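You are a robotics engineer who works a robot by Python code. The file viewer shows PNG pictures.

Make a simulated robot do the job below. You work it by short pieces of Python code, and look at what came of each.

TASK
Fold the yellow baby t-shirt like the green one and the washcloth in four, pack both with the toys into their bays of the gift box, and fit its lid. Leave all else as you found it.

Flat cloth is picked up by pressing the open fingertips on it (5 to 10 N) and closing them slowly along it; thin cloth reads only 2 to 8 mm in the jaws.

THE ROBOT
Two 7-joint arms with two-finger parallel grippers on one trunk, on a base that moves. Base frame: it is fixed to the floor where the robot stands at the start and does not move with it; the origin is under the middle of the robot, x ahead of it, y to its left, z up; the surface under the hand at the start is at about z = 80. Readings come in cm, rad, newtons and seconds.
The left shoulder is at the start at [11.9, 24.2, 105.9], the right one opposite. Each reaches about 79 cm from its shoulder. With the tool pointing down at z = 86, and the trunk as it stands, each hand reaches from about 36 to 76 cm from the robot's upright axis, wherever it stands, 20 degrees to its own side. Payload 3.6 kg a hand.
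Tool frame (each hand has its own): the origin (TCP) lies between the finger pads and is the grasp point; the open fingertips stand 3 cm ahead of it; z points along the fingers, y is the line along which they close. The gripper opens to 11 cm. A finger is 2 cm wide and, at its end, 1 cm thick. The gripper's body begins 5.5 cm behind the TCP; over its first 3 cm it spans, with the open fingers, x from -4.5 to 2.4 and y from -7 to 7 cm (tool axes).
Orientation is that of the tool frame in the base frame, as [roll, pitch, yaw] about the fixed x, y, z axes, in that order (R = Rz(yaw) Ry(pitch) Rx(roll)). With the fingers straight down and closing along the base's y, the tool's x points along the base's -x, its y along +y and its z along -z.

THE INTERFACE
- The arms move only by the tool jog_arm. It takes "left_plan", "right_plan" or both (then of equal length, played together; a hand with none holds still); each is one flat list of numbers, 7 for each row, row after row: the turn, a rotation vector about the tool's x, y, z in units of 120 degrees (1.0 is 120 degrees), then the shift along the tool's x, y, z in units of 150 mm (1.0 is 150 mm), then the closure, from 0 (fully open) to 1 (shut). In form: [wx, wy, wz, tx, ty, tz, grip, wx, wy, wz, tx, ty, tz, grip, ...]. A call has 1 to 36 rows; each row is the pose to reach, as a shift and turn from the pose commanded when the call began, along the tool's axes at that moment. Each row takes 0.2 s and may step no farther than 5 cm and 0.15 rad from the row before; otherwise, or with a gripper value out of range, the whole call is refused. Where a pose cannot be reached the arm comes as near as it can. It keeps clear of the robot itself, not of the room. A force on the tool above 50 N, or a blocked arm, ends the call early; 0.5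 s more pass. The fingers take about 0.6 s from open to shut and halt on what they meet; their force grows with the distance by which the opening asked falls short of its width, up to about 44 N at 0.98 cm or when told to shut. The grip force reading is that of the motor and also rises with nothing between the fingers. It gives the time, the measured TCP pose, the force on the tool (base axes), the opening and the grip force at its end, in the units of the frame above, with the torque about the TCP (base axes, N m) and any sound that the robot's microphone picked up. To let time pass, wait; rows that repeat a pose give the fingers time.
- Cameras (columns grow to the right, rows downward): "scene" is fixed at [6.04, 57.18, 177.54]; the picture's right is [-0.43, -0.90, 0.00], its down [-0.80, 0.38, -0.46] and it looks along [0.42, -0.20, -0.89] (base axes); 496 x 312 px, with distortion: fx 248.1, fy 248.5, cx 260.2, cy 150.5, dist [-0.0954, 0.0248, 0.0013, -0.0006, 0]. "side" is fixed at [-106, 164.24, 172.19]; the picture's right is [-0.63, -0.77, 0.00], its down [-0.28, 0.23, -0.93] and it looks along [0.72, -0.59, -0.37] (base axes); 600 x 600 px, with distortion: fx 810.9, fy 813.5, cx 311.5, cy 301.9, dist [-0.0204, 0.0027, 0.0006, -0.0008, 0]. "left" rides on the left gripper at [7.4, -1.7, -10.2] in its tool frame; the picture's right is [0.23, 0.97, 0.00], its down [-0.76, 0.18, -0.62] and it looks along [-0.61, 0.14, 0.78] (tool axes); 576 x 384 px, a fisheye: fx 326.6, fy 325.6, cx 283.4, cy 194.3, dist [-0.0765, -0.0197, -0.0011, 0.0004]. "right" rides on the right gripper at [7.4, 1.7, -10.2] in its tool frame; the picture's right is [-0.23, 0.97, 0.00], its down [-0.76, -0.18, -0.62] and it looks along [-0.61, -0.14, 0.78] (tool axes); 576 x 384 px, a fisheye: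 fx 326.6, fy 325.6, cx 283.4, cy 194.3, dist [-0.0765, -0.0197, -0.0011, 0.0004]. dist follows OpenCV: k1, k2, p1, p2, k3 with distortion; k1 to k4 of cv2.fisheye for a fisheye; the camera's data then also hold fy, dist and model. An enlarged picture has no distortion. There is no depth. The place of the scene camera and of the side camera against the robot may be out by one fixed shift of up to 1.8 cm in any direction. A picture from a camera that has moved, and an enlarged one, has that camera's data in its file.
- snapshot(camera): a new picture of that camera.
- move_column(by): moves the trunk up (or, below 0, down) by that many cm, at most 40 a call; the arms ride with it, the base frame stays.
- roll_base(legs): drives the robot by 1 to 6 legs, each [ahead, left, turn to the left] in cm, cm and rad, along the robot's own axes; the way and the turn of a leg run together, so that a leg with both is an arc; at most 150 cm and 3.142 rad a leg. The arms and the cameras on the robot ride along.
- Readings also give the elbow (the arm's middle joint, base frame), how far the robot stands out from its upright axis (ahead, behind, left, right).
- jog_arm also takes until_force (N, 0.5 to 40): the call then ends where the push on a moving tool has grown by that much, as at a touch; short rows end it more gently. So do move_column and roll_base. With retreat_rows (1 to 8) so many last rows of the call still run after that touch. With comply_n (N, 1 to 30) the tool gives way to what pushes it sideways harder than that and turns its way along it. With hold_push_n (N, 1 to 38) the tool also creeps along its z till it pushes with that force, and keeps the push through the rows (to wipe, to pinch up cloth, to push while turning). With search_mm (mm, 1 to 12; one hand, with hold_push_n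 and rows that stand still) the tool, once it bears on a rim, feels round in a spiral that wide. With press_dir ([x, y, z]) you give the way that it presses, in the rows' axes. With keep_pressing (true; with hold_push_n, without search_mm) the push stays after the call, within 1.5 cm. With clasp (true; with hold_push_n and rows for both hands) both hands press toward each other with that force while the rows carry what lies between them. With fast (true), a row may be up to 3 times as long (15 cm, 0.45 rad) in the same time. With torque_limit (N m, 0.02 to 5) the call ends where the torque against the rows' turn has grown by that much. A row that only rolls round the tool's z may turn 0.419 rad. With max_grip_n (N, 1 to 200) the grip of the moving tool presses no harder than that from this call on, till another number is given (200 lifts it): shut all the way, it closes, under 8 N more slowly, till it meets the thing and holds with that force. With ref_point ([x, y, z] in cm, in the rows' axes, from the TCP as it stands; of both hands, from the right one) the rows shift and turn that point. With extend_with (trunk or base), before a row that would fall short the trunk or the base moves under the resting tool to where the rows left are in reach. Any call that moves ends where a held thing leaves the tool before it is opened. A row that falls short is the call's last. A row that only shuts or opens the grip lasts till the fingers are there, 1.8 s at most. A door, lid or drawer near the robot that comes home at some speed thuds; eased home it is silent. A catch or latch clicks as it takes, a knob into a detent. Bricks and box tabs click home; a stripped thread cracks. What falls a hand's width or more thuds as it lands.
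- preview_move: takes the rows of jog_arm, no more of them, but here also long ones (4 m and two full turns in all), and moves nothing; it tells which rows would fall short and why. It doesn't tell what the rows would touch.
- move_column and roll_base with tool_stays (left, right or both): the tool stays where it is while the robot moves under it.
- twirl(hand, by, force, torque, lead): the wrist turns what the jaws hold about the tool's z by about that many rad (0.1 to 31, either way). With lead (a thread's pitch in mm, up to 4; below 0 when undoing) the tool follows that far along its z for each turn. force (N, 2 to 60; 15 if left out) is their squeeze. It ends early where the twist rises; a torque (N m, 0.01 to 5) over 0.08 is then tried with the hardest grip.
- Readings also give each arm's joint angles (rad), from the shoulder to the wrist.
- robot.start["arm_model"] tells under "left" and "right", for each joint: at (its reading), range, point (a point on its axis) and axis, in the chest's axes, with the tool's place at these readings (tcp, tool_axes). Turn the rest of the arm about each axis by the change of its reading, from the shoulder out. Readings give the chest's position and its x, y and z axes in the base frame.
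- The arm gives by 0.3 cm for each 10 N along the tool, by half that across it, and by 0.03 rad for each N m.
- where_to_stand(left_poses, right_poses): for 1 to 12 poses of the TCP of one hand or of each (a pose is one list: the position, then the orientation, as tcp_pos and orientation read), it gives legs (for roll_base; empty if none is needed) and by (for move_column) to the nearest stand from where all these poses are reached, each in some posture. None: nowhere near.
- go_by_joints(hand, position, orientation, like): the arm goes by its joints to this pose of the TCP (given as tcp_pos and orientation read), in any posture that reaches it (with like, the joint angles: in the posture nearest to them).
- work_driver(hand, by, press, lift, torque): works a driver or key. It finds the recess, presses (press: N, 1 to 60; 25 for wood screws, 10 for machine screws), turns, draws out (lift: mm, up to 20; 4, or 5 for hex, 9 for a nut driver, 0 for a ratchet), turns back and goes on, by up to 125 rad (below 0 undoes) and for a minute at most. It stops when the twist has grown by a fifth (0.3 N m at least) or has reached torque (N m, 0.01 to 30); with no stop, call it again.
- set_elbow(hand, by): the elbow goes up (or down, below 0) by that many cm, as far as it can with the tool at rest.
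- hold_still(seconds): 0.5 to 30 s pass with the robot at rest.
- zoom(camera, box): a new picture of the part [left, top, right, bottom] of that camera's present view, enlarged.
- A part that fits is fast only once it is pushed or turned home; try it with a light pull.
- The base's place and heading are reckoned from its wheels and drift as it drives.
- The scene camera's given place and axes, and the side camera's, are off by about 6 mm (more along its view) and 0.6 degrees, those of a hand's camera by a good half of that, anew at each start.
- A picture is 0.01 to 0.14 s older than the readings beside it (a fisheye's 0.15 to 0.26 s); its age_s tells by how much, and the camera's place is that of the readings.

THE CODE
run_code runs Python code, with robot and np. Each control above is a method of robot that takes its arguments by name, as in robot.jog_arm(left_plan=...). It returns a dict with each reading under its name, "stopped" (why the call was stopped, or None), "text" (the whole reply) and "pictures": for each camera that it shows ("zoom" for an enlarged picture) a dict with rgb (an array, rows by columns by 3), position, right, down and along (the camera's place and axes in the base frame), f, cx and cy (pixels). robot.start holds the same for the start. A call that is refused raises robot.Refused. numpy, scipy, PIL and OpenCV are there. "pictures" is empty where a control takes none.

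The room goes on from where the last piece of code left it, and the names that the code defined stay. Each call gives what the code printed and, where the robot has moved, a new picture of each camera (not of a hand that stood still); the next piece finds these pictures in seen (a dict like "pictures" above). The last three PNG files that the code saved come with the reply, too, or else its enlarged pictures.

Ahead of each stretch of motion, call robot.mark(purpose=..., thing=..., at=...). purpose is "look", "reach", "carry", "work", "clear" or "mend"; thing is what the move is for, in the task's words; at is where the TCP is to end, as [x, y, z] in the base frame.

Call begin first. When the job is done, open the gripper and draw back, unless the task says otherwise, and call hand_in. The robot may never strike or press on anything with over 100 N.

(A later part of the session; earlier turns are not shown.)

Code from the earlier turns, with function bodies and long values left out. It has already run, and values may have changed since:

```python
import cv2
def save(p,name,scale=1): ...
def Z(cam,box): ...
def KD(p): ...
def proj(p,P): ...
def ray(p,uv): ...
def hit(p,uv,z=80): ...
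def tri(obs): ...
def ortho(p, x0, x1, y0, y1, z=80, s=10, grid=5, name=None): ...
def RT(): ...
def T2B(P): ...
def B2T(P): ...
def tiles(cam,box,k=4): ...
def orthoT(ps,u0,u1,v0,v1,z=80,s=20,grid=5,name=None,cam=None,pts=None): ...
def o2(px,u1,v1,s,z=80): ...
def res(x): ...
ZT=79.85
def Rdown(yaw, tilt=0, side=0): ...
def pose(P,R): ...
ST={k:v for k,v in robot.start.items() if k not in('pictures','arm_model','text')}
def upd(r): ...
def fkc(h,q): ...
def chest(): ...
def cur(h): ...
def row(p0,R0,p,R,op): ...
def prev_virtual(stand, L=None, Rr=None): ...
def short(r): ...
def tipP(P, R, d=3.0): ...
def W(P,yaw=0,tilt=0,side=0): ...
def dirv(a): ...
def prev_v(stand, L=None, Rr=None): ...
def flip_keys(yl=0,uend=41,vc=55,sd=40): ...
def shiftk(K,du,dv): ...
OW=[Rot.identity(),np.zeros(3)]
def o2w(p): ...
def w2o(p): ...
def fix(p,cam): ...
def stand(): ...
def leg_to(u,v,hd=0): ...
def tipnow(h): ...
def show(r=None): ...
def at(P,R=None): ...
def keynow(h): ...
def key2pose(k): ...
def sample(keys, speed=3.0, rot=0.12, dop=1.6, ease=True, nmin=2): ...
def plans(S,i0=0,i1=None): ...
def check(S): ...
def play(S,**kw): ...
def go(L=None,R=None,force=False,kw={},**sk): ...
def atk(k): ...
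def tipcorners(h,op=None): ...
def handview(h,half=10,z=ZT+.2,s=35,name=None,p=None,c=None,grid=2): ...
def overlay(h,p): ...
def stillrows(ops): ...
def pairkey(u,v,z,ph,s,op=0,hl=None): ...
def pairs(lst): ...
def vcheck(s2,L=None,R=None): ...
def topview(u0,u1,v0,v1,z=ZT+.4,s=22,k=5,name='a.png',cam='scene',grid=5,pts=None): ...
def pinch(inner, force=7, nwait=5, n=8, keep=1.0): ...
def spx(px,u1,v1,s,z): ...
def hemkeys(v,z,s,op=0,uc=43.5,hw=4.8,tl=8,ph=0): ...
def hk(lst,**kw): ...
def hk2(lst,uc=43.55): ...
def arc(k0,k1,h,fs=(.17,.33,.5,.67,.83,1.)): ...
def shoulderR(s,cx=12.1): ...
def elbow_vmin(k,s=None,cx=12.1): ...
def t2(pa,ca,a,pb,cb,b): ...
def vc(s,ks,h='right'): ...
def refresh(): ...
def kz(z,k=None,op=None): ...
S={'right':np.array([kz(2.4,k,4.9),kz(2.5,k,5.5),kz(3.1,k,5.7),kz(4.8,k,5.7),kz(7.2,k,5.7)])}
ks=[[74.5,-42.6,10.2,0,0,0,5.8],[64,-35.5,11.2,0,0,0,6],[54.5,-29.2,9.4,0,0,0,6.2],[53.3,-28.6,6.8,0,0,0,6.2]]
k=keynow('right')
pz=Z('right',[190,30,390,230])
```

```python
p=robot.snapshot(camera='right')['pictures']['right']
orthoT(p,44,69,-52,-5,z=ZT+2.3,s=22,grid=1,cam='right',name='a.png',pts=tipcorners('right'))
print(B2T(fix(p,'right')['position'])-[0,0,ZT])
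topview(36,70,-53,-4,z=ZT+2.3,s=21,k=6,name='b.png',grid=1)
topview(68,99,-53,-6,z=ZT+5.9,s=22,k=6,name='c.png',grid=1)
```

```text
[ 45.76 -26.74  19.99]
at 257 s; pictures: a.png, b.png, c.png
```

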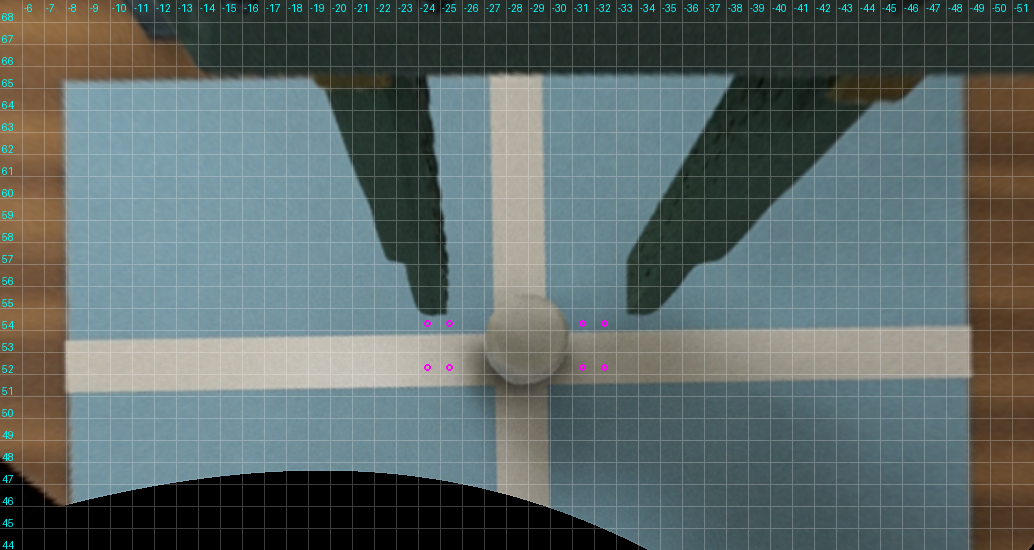

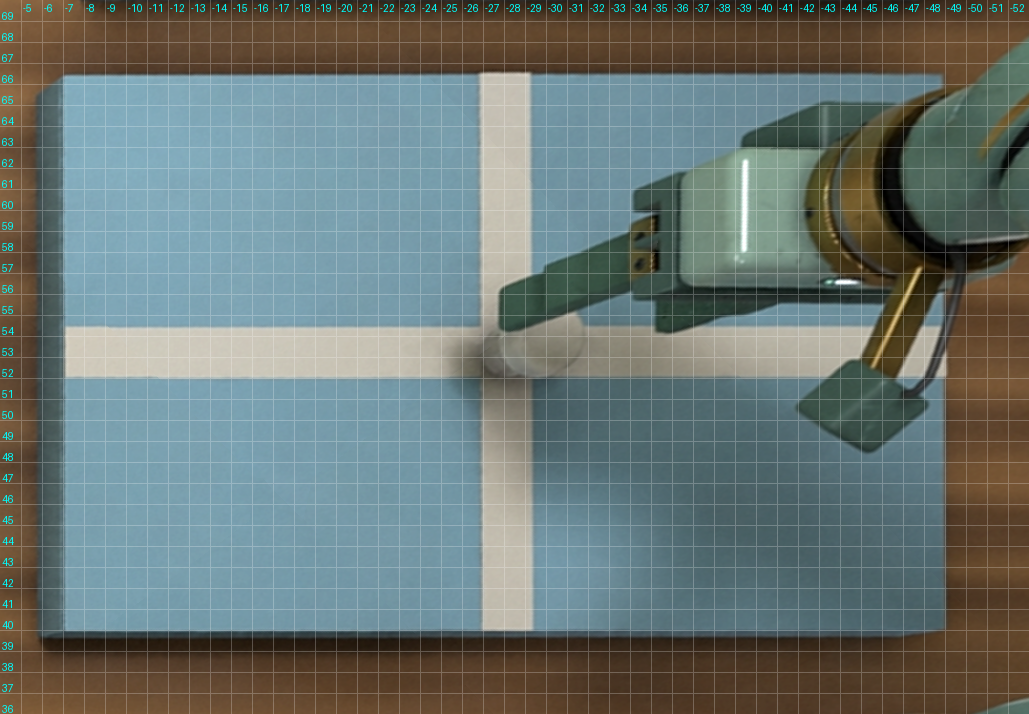

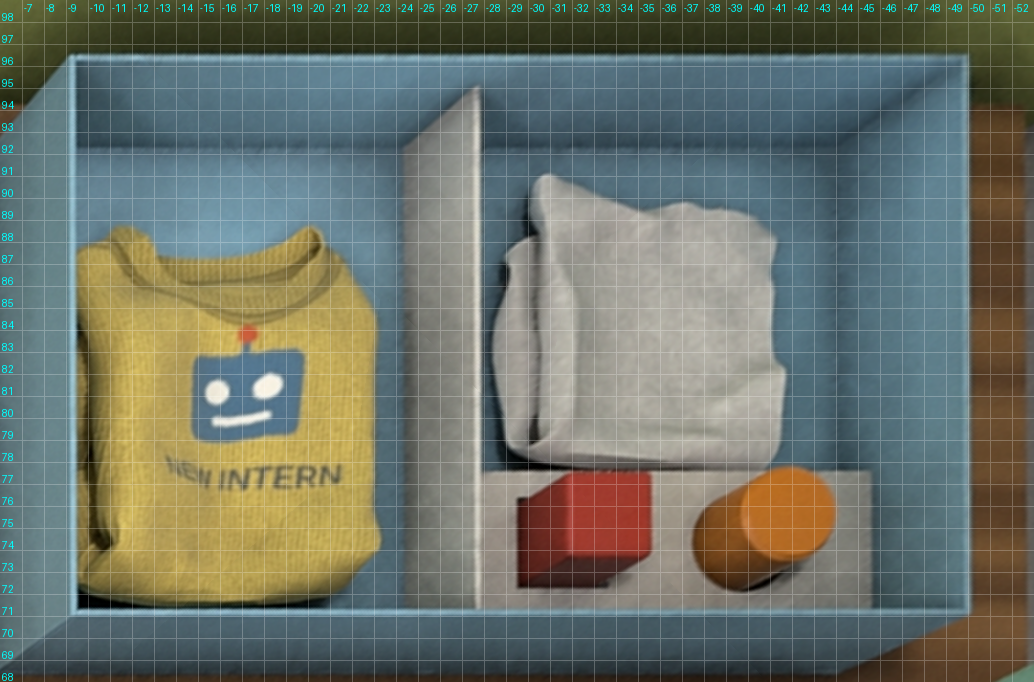

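```python
k=[52.85,-28.42,2.6,0.08,0,0,0]
robot.mark(purpose='reach',thing='lid of the gift box',at=atk(k))
S={'right':np.array([[53.1,-28.45,6.1,0.08,0.1,0,6.0],[52.9,-28.42,4.7,0.08,0,0,5.6],kz(3.4,k,5.2),kz(2.75,k,4.9),kz(2.6,k,4.3),kz(2.6,k,3.5),kz(2.6,k,2.0)])}
play(S)
print(keynow('right'))
save(Z('scene',[312,85,348,115]),'a.png',1.5)
save(Z('right',[190,60,390,230]),'b.png',1.2)
```

```text
left_mean force : [0.19, -0.13, 0.36]
right_mean force : [0.34, -0.22, 0.32]
right joints allow a turn about the tool's z of : [1.396, -4.538]
left tip [38.09 40.98 97.02] F [ 0.06 -0.13  0.5 ] open 3.95 gf 0.0 q [ 2.1   1.21 -1.38  2.17  2.64 -2.27  0.08] elb [ 12.94  55.14 109.8 ]
right tip [ 52.87 -28.43  82.41] F [ 0.3  -0.33  0.1 ] open 3.25 gf 44.2 q [ 1.66  1.75 -1.46  2.42  2.1  -1.8   1.58] elb [ 35.42 -51.44 106.79]
t 258.9 stand [ 7.32 -2.24 20.33] chest [ 16.91   0.78 106.47] [-17.7, 58.6]
[ 52.87 -28.43   2.56   0.14   0.11   0.03   2.  ]
at 259 s; pictures: scene, right, side, a.png, b.png
```

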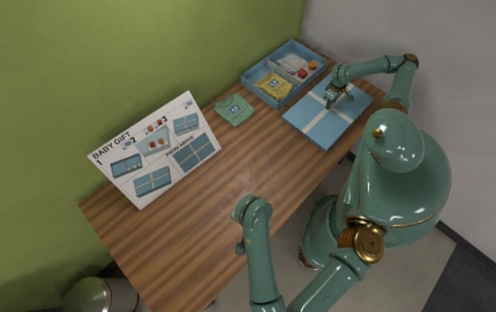

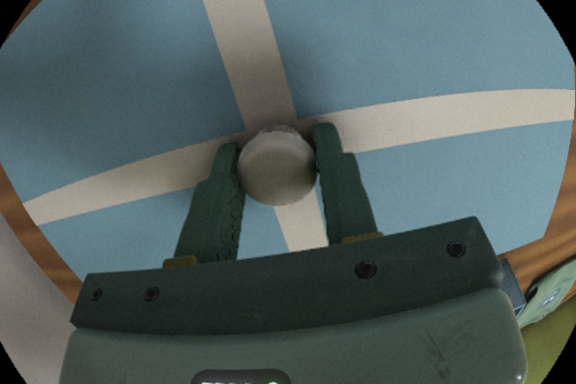

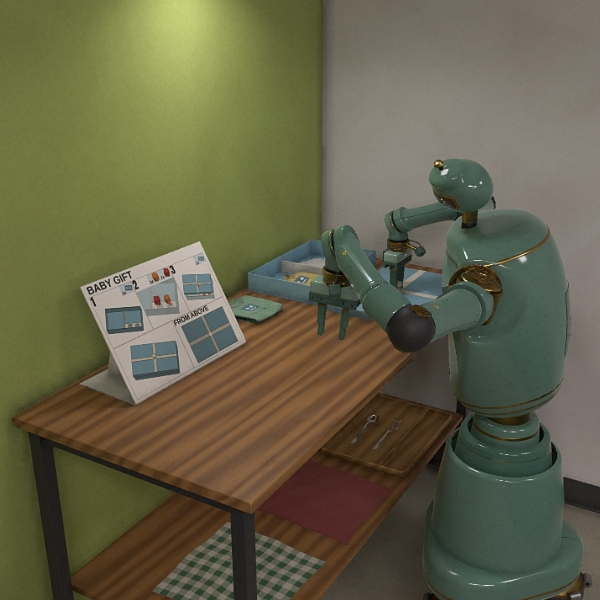

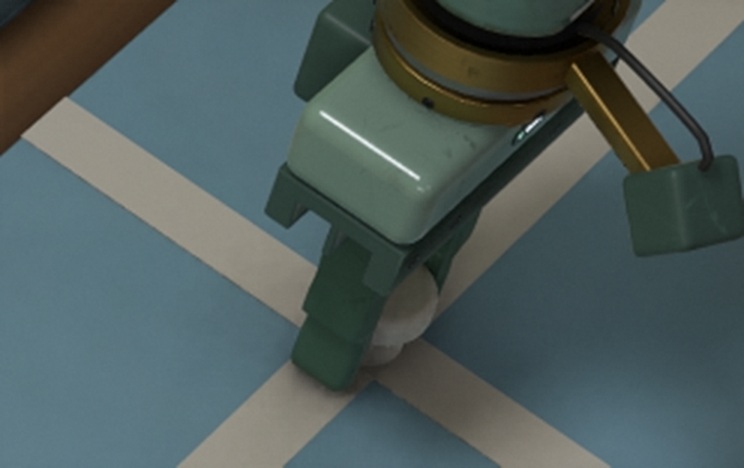

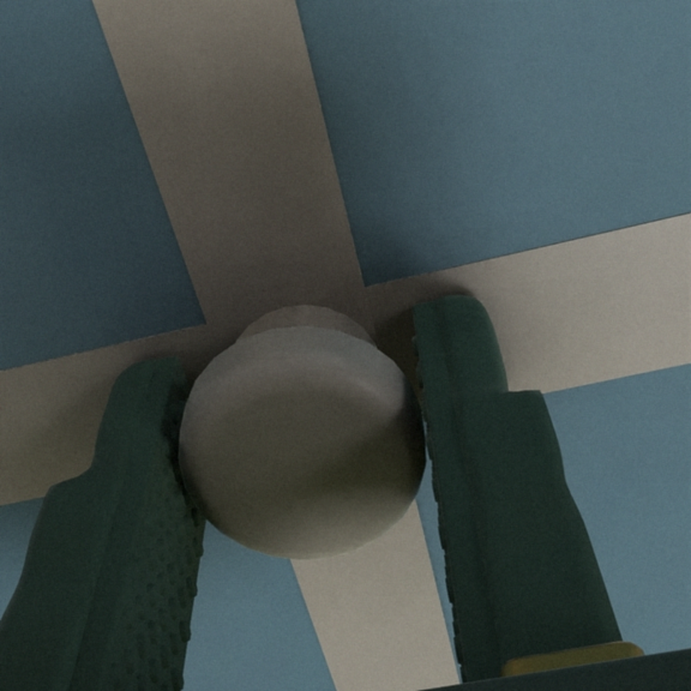

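```python
pref=robot.snapshot(camera='right')['pictures']['right'];kref=keynow('right')
ks=[[52.9,-28.43,5.6,0.14,0.1,0,2],[55.0,-28.5,10.3,0.14,0.1,0,2],[66,-28.8,11.5,0.14,0.1,0,2],[80,-29.25,11.1,0.14,0.1,0,2],[83.0,-29.35,10.1,0.14,0.1,0,2],[83.35,-29.35,9.4,0.14,0.1,0,2]]
robot.mark(purpose='carry',thing='lid of the gift box',at=atk(ks[-1]))
go(R=ks,speed=2.0)
```

```text
rows 20 | every row is in reach
right joints allow a turn about the tool's z of : [1.92, -4.189]
left tip [38.12 40.95 97.03] F [0.26 0.12 0.3 ] open 3.95 gf 0.1 q [ 2.11  1.21 -1.38  2.17  2.65 -2.27  0.09] elb [ 12.94  55.14 109.8 ]
right tip [ 83.39 -29.44  89.08] F [ 0.07 -0.67 -1.2 ] open 3.25 gf 44.0 q [ 1.76  0.87 -1.12  0.84  2.1  -2.28  1.1 ] elb [ 55.45 -34.43 105.1 ]
t 263.3 stand [ 7.32 -2.24 20.22] chest [ 17.02   0.81 106.34] [-17.7, 58.6]
at 263 s; pictures: scene, right, side
```

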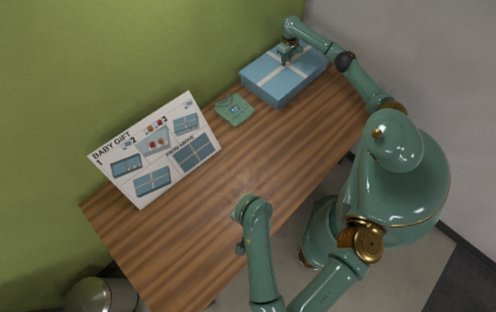

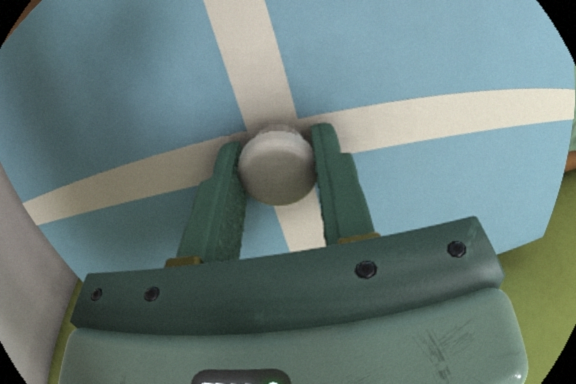

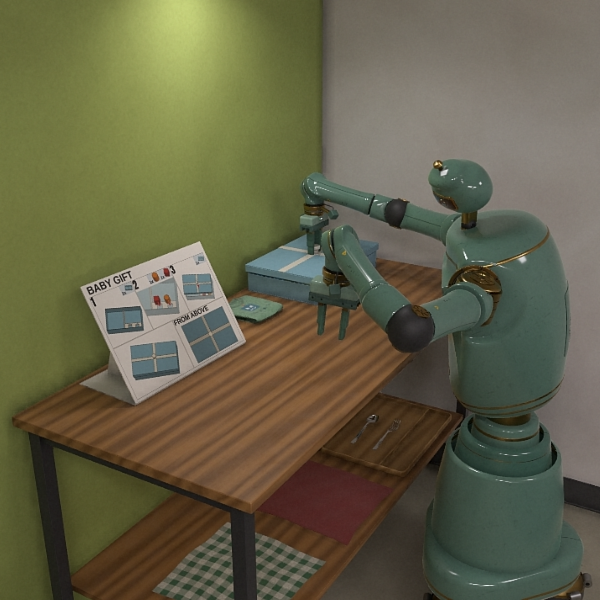

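```python
k=keynow('right');print(k)
p=robot.snapshot(camera='right')['pictures']['right']
for sl in [(slice(60,180),slice(400,560)),(slice(140,260),slice(20,180)),(slice(0,110),slice(170,330))]:
    print(cv2.phaseCorrelate(pref['rgb'][sl].mean(2),p['rgb'][sl].mean(2)))
zl=2.1+k[2]-kref[2];print(zl)
topview(67,100,-54,-5,z=ZT+zl,s=21,k=6,name='a.png',grid=1)
save(Z('side',[240,240,330,315]),'b.png',1.6)
save(Z('scene',[234,32,336,114]),'c.png',2)
```

```text
[ 83.39 -29.44   9.23   0.08  -0.11  -0.15   2.  ]
((-0.01656181811884494, -0.21121473944441504), 0.721014536857003)
((0.6242402123974813, -0.3547561873802678), 0.4983669462858909)
((0.3921819493609462, -0.008342986142864106), 0.6053080398708166)
8.770009555896797
at 263 s; pictures: a.png, b.png, c.png
```

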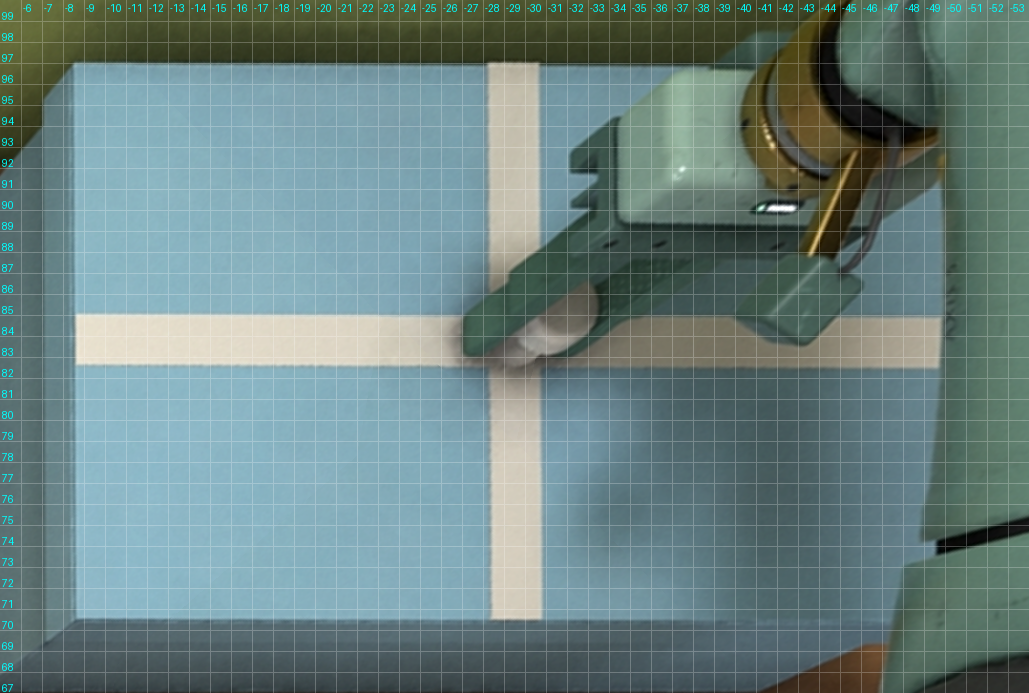

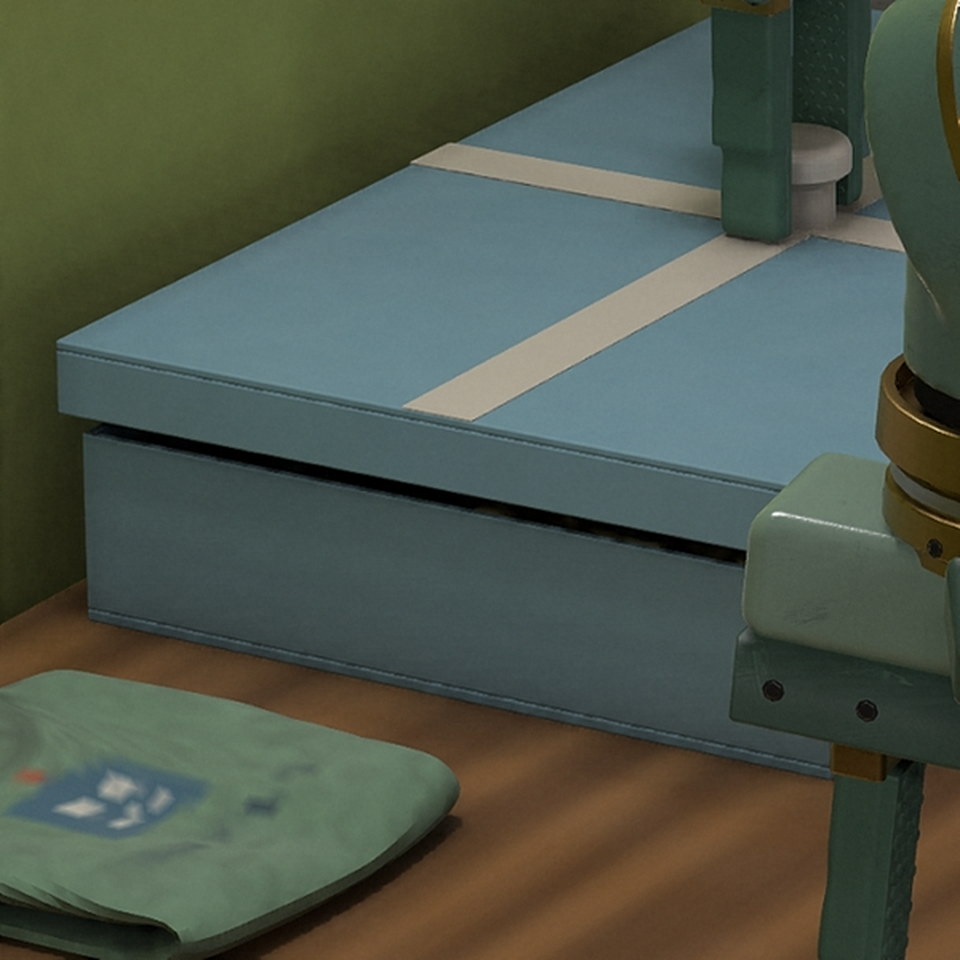

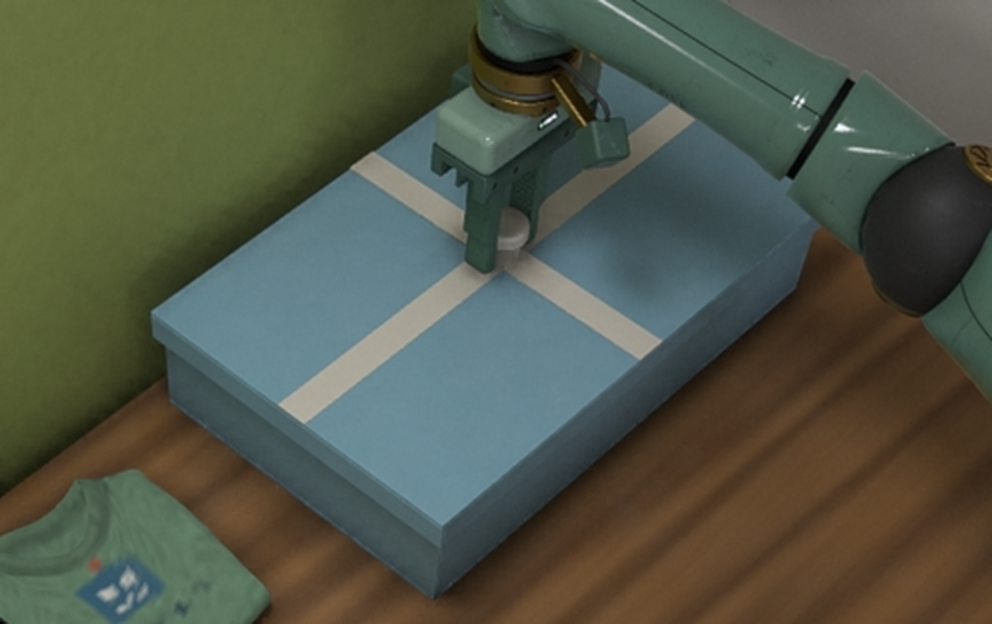

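```python
kx=[83.41,-29.5,0,0.18,0.03,0.03,2]
S={'right':np.array([kz(z) for z in (9.0,8.7,8.4,8.1,7.8,7.5,7.2,6.95,6.75,6.55,6.35,6.2)])}
robot.mark(purpose='carry',thing='lid of the gift box',at=atk(kz(6.65)))
r=play(S,until_force=6)
print(keynow('right'));print(r['text'][-900:])
save(Z('side',[240,240,330,315]),'b.png',1.6)
save(Z('scene',[234,32,336,114]),'c.png',2)
```

```text
STOPPED: stopped in row 5 (right hand): the force on the tool changed by as much as was asked; the commanded pose now lies on the row's line, as far along as the tool got
right joints allow a turn about the tool's z of : [1.92, -4.189]
stopped in row 5 (right hand) : the force on the tool changed by as much as was asked; the commanded pose now lies on the row's line, as far along as the tool got
left tip [38.12 40.95 97.01] F [0.36 0.4  0.2 ] open 3.95 gf 0.0 q [ 2.11  1.21 -1.38  2.17  2.65 -2.27  0.09] elb [ 12.92  55.14 109.69]
right tip [ 83.45 -29.56  88.23] F [-0.19 -0.78 -0.3 ] open 3.25 gf 44.0 q [ 1.75  0.87 -1.12  0.84  2.08 -2.26  1.09] elb [ 55.43 -34.44 104.71]
t 264.8 stand [ 7.32 -2.24 20.22] chest [ 17.01   0.82 106.34] [-17.7, 58.6]
[ 83.45 -29.56   8.38   0.03  -0.11   0.38   2.  ]
left_grasp_force: 0.0
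left_joint angles: [2.107, 1.211, -1.384, 2.169, 2.648, -2.272, 0.089]
left_elbow: [-6.4, 57.4, 109.69]
right_tcp_pos: [89.56, 3.2, 91.23]
right_orientation: [-3.135, -0.002, -2.779]
right_force: [0.1, -0.8, -0.3]
right_moment: [-0.14, -0.05, -0.01]
right_opening: 3.25
right_grasp_force: 44.0
right_joint angles: [1.747, 0.873, -1.119, 0.845, 2.075, -2.26, 1.087]
right_elbow: [65.09, -11.31, 104.71]
right joints allow a turn about the tool's z of: [1.92, -4.189]
trunk travel left (down, up): [-17.7, 58.6]
robot x, y, heading: [8.69, 1.75, 0.715]
stands out: [68.0, 31.0, 59.0, 58.0]
chest position: [16.67, 8.05, 106.34]
chest axes: [[0.7251, 0.6292, -0.2799], [-0.6553, 0.7553, 0.0001], [0.2115, 0.1834, 0.96]]
stopped in row 5 (right hand): the force on the tool changed by as much as was asked; the commanded pose now lies on the row's line, as far along as the tool got
at 265 s; pictures: scene, right, side, b.png, c.png
```

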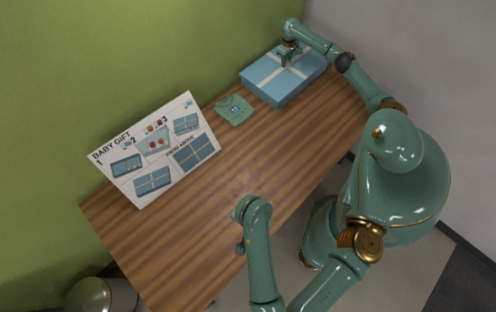

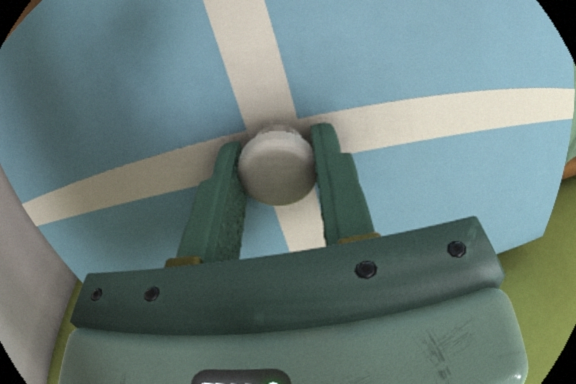

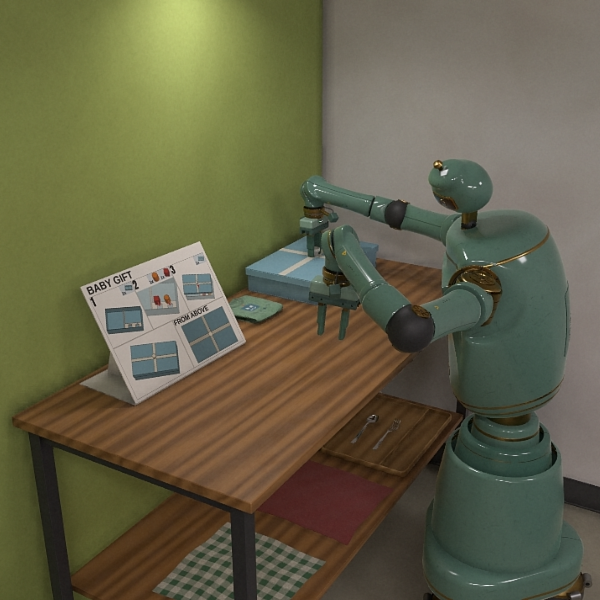

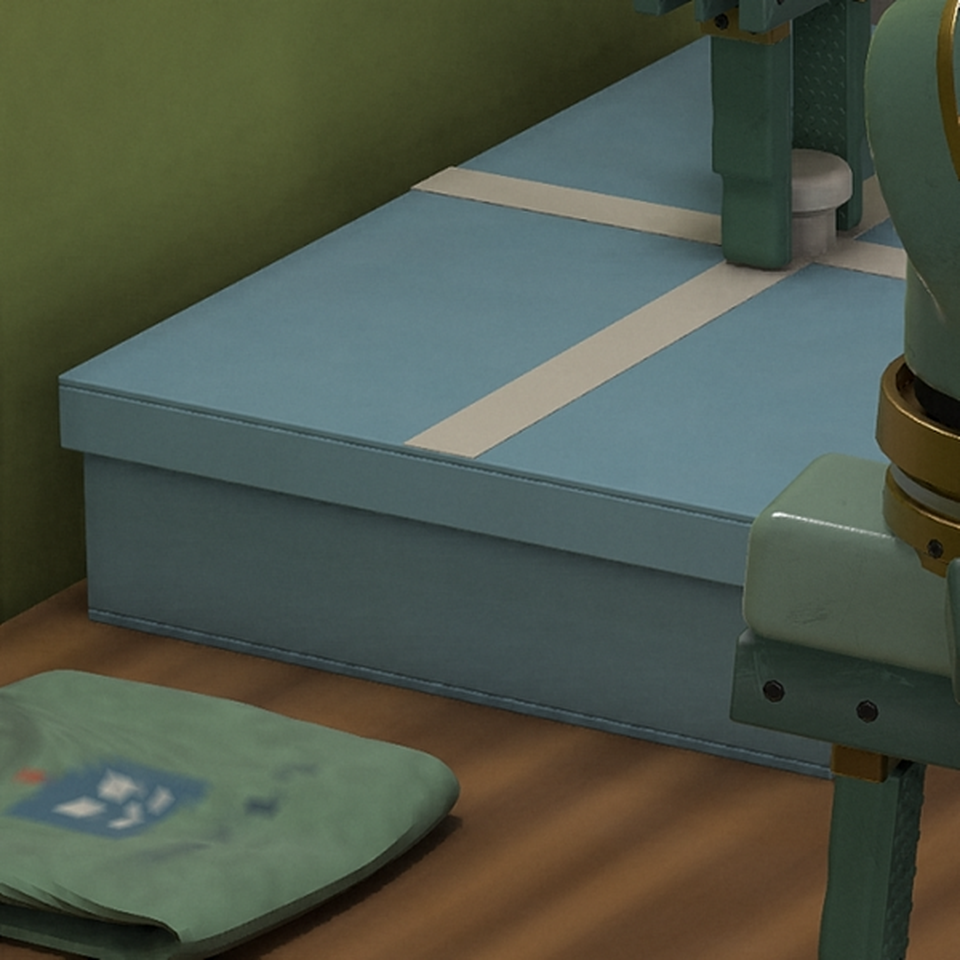

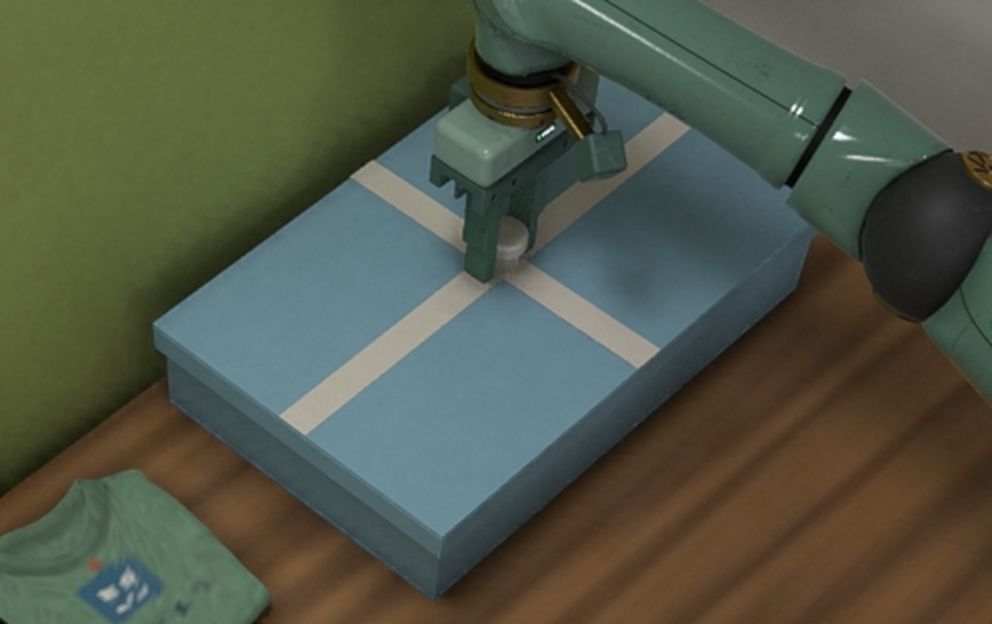

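```python
print(B2T(OW[0].apply(ST['right_moment'])),B2T(OW[0].apply(ST['right_force'])))
za=Z('side',[360,236,386,268]);save(za,'a.png',1.2)
zb=Z('scene',[308,46,328,68]);save(zb,'b.png',1.8)
topview(67,100,-54,-5,z=ZT+7.92,s=21,k=6,name='c.png',grid=1)
```

```text
[-0.15  0.   -0.01] [-0.19 -0.78 -0.3 ]
at 265 s; pictures: a.png, b.png, c.png
```

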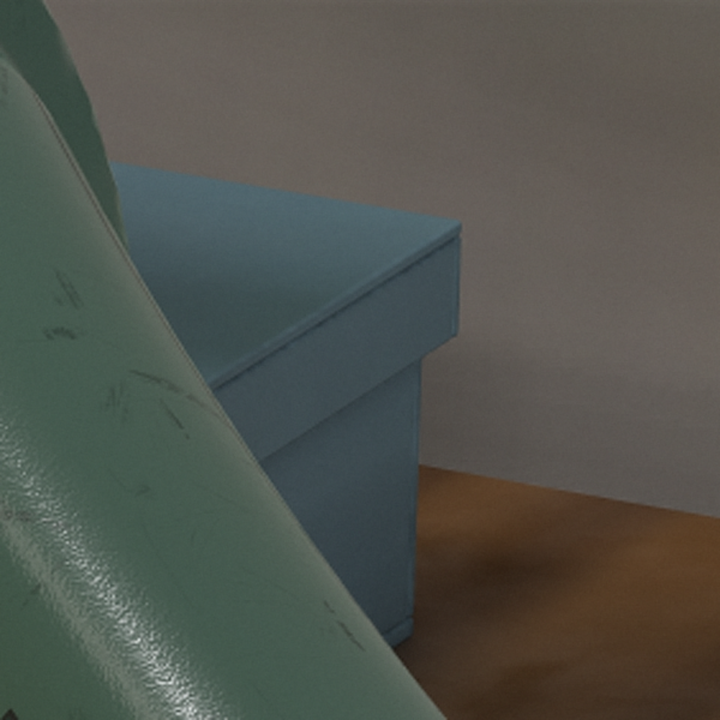

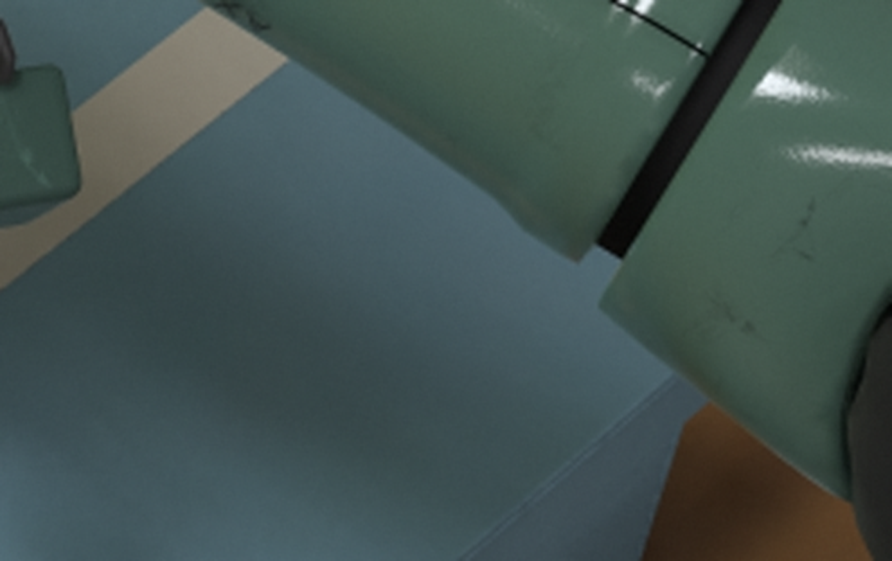

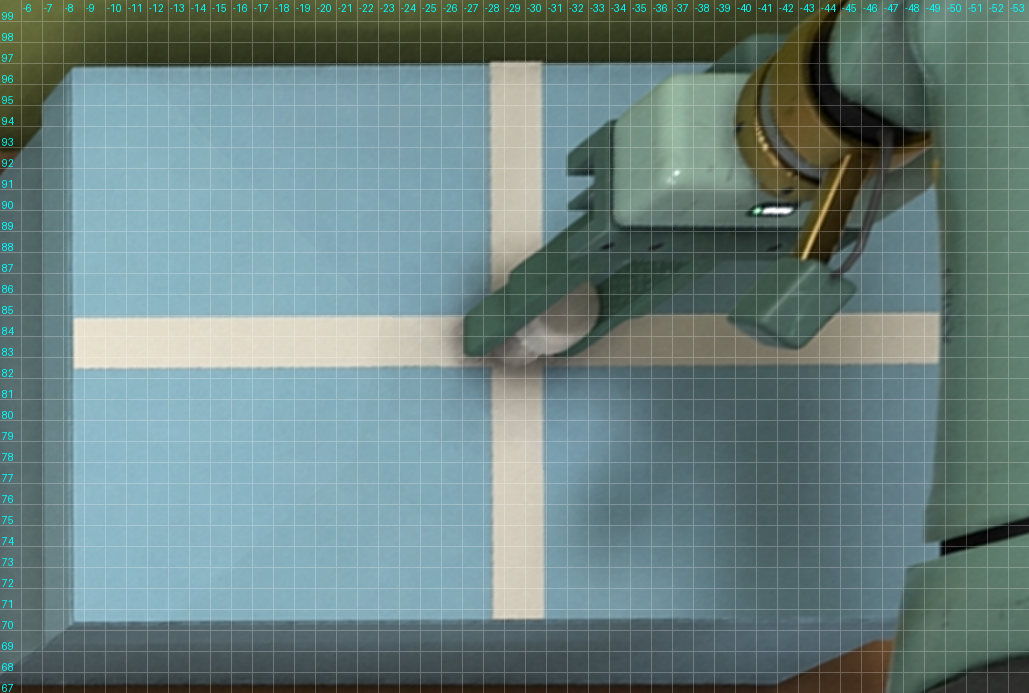

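```python
k=keynow('right');print(k)
kx=[k[0]-0.02,k[1]-0.18,0,k[3],k[4],k[5],2]
S={'right':np.array([kz(z) for z in (8.42,8.3,8.05,7.8,7.5,7.2,6.95,6.75,6.55,6.35,6.2)])}
robot.mark(purpose='carry',thing='lid of the gift box',at=atk(kz(6.65)))
r=play(S,until_force=6)
print(keynow('right'),B2T(OW[0].apply(ST['right_moment'])));print(r['text'][-300:])
save(Z('side',[240,240,330,315]),'b.png',1.6)
save(Z('side',[360,236,386,268]),'a.png',1.2)
```

```text
[ 83.45 -29.56   8.38   0.03  -0.11   0.38   2.  ]
STOPPED: stopped in row 11 (right hand): the force on the tool changed by as much as was asked; the commanded pose now lies on the row's line, as far along as the tool got
right joints allow a turn about the tool's z of : [2.094, -4.189]
stopped in row 11 (right hand) : the force on the tool changed by as much as was asked; the commanded pose now lies on the row's line, as far along as the tool got
left tip [38.11 40.96 97.02] F [0.22 0.02 0.4 ] open 3.95 gf 0.1 q [ 2.11  1.21 -1.38  2.17  2.65 -2.27  0.09] elb [ 12.92  55.14 109.69]
right tip [ 83.45 -29.72  86.42] F [ 0.14 -0.48  0.  ] open 3.25 gf 43.8 q [ 1.7   0.88 -1.11  0.85  2.05 -2.2   1.05] elb [ 55.32 -34.7  103.8 ]
t 267.8 stand [ 7.32 -2.24 20.33] chest [ 17.01   0.82 106.34] [-17.7, 58.6]
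[ 83.45 -29.72   6.57  -0.03  -0.11  -0.09   2.  ] [-0.07  0.03  0.  ]
59.0, 58.0]
chest position: [16.67, 8.05, 106.34]
chest axes: [[0.7251, 0.6292, -0.2799], [-0.6554, 0.7553, 0.0], [0.2114, 0.1834, 0.96]]
stopped in row 11 (right hand): the force on the tool changed by as much as was asked; the commanded pose now lies on the row's line, as far along as the tool got
at 268 s; pictures: scene, right, side, b.png, a.png
```

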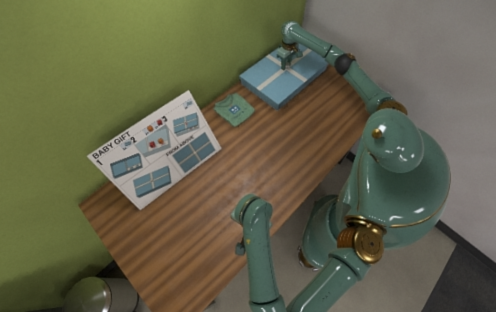

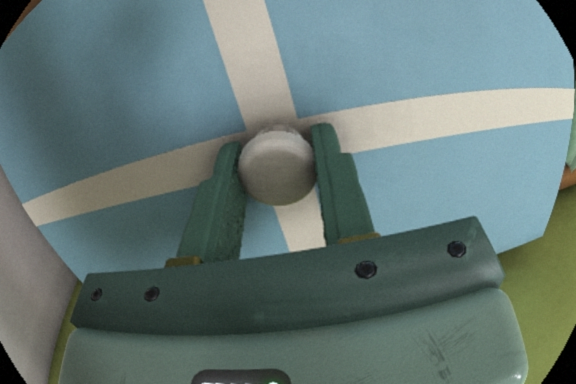

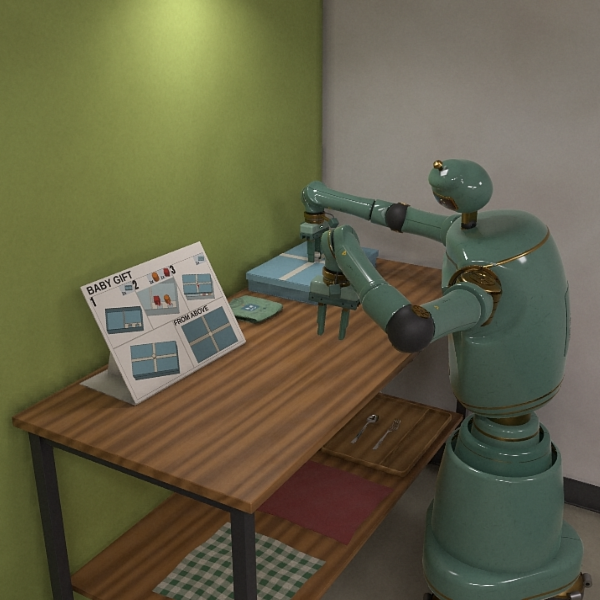

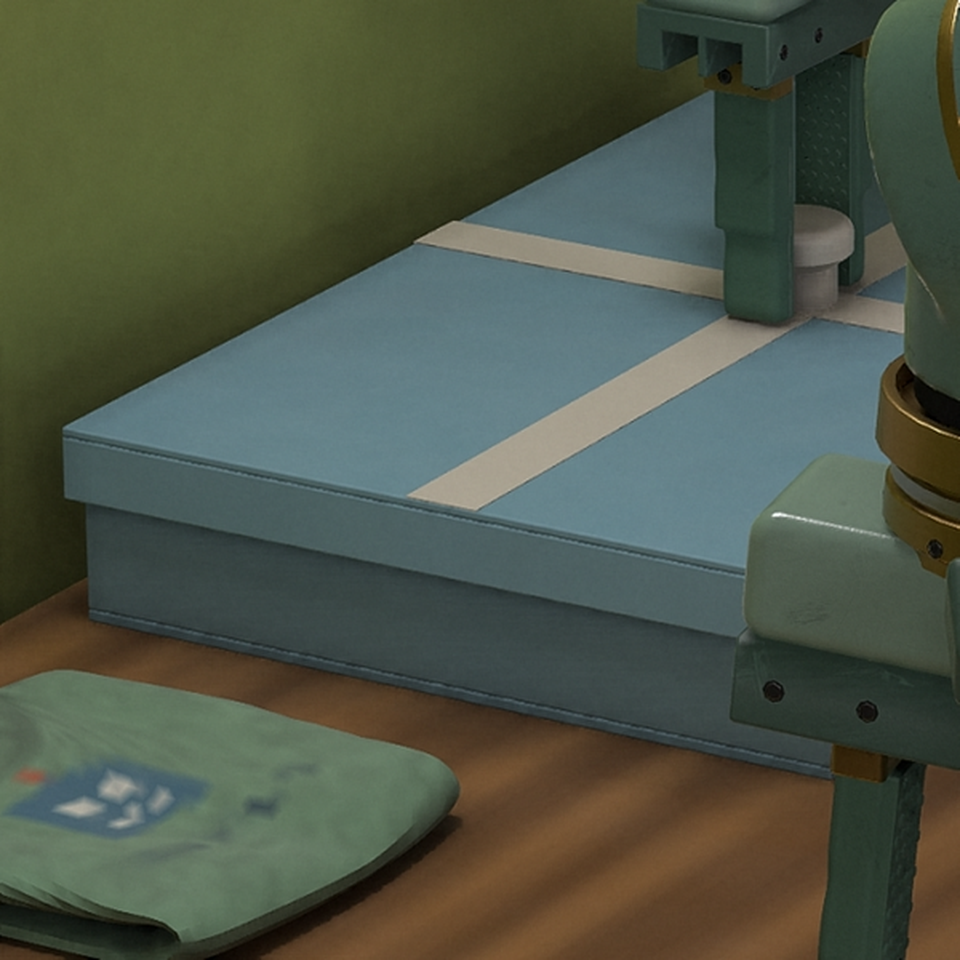

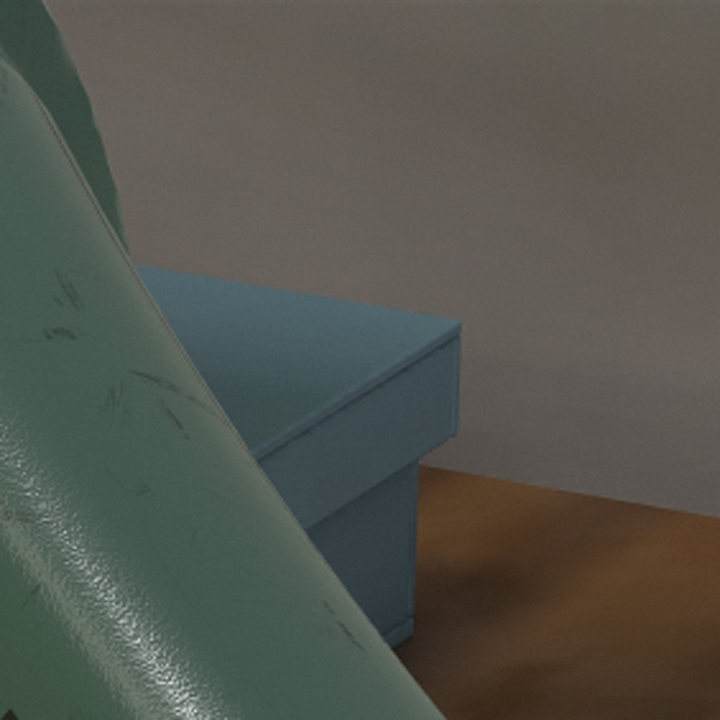

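```python
robot.mark(purpose='work',thing='lid of the gift box',at=atk(keynow('right')))
r=upd(robot.jog_arm(right_plan=stillrows([2]*7),hold_push_n=22));show(r)
print(keynow('right'),B2T(OW[0].apply(ST['right_moment'])));print(r['text'][-400:])
save(Z('side',[240,240,330,315]),'b.png',1.6)
save(Z('side',[360,236,386,268]),'a.png',1.2)
```

```text
left_mean force : [0.3, 0.38, 0.65]
right_mean force : [3.47, -0.64, 16.66]
right joints allow a turn about the tool's z of : [2.094, -4.014]
left tip [37.98 41.01 97.  ] F [0.39 0.17 0.6 ] open 3.95 gf 0.0 q [ 2.1   1.21 -1.38  2.17  2.65 -2.27  0.09] elb [ 12.92  55.14 109.69]
right tip [ 83.43 -29.69  86.36] F [ 2.86 -2.05 19.7 ] open 3.25 gf 43.8 q [ 1.7   0.89 -1.1   0.86  2.04 -2.19  1.04] elb [ 55.22 -34.76 103.71]
t 269.4 stand [ 7.32 -2.24 20.33] chest [ 16.82   0.87 106.34] [-17.7, 58.6]
[ 83.43 -29.69   6.51   0.08   0.4   -0.09   2.  ] [-0.04  0.06  0.05]
 0.885, -1.101, 0.859, 2.035, -2.189, 1.044]
right_elbow: [65.01, -11.69, 103.71]
right joints allow a turn about the tool's z of: [2.094, -4.014]
trunk travel left (down, up): [-17.7, 58.6]
robot x, y, heading: [8.69, 1.75, 0.717]
stands out: [68.0, 31.0, 59.0, 58.0]
chest position: [16.47, 8.03, 106.34]
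chest axes: [[0.7256, 0.6293, -0.2784], [-0.6554, 0.7553, -0.0011], [0.2096, 0.1833, 0.9605]]
at 269 s; pictures: scene, side, b.png, a.png
```

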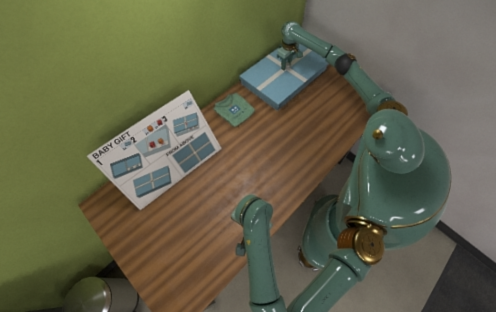

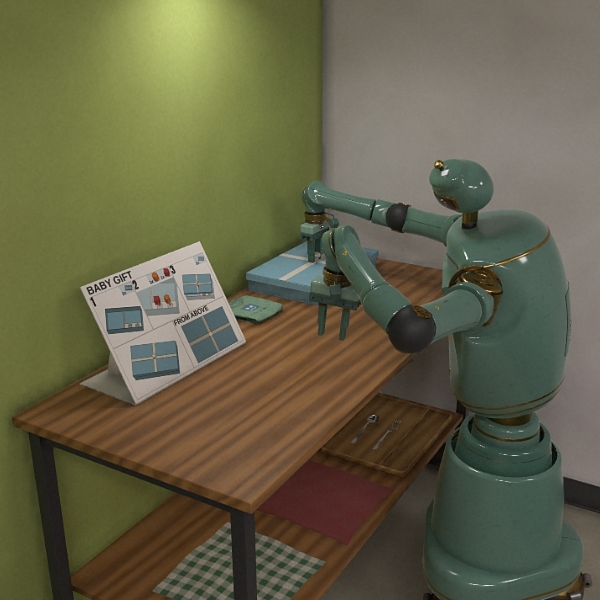

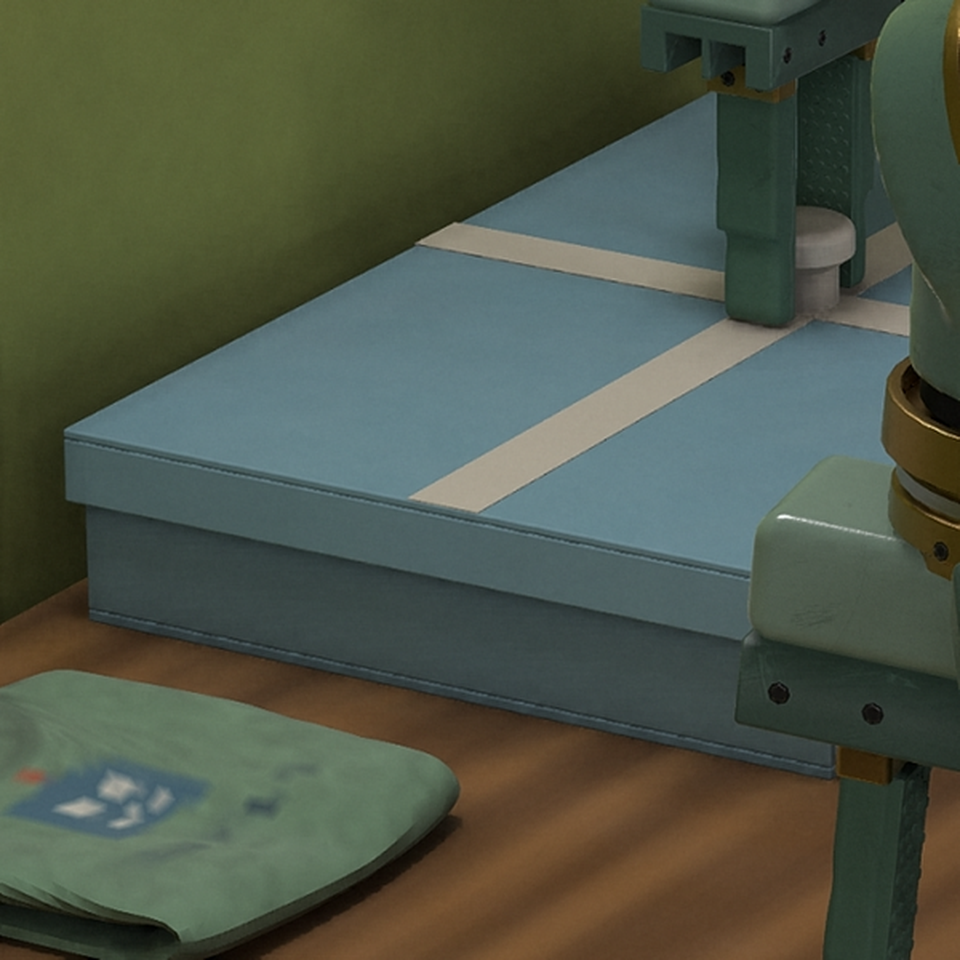

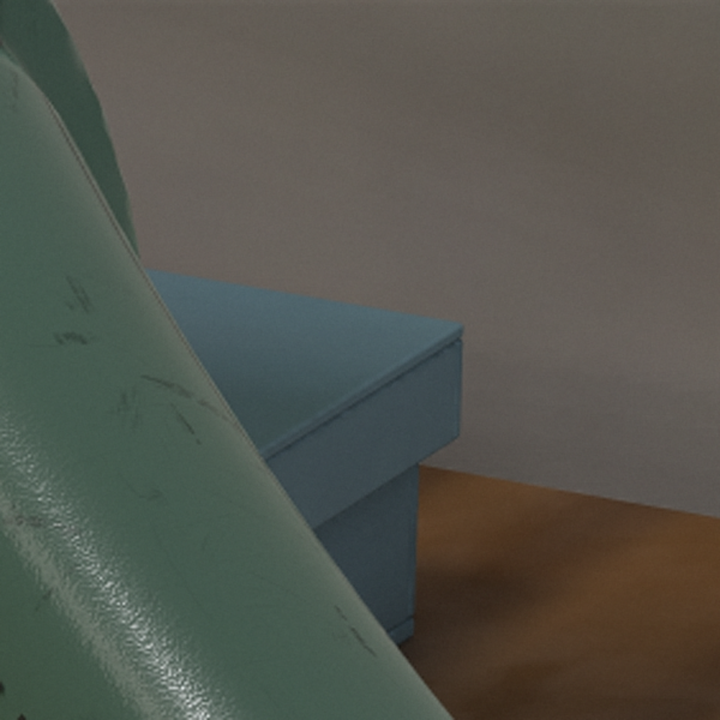

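```python
k=keynow('right');kx=list(k)
robot.mark(purpose='work',thing='lid of the gift box',at=atk(kz(k[2]+0.35)))
S={'right':np.array([kz(k[2]+d) for d in (0.15,0.3,0.45,0.45,0.45)])}
r=play(S)
print(keynow('right'),B2T(OW[0].apply(ST['right_moment'])));print(r['text'][-200:])
save(Z('side',[240,240,330,315]),'b.png',1.6)
save(Z('side',[360,236,386,268]),'a.png',1.2)
```

```text
left_mean force : [0.36, 0.42, 0.78]
right_mean force : [1.3, -0.67, 11.21]
right joints allow a turn about the tool's z of : [2.094, -4.189]
left tip [38.02 40.99 97.04] F [0.33 0.3  0.7 ] open 3.95 gf 0.1 q [ 2.11  1.21 -1.38  2.17  2.65 -2.27  0.09] elb [ 12.93  55.14 109.8 ]
right tip [ 83.42 -29.68  86.37] F [ 1.   -1.02 11.2 ] open 3.25 gf 44.0 q [ 1.7   0.89 -1.1   0.87  2.04 -2.19  1.05] elb [ 55.18 -34.87 103.7 ]
t 270.4 stand [ 7.32 -2.24 20.33] chest [ 16.89   0.84 106.34] [-17.7, 58.6]
[ 83.42 -29.68   6.52   0.08   0.4   -0.09   2.  ] [-0.02 -0.02  0.03]
y, heading: [8.69, 1.75, 0.717]
stands out: [68.0, 31.0, 59.0, 58.0]
chest position: [16.55, 8.02, 106.34]
chest axes: [[0.7253, 0.6293, -0.2791], [-0.6555, 0.7552, -0.0007], [0.2103, 0.1834, 0.9603]]
at 270 s; pictures: scene, side, b.png, a.png
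```

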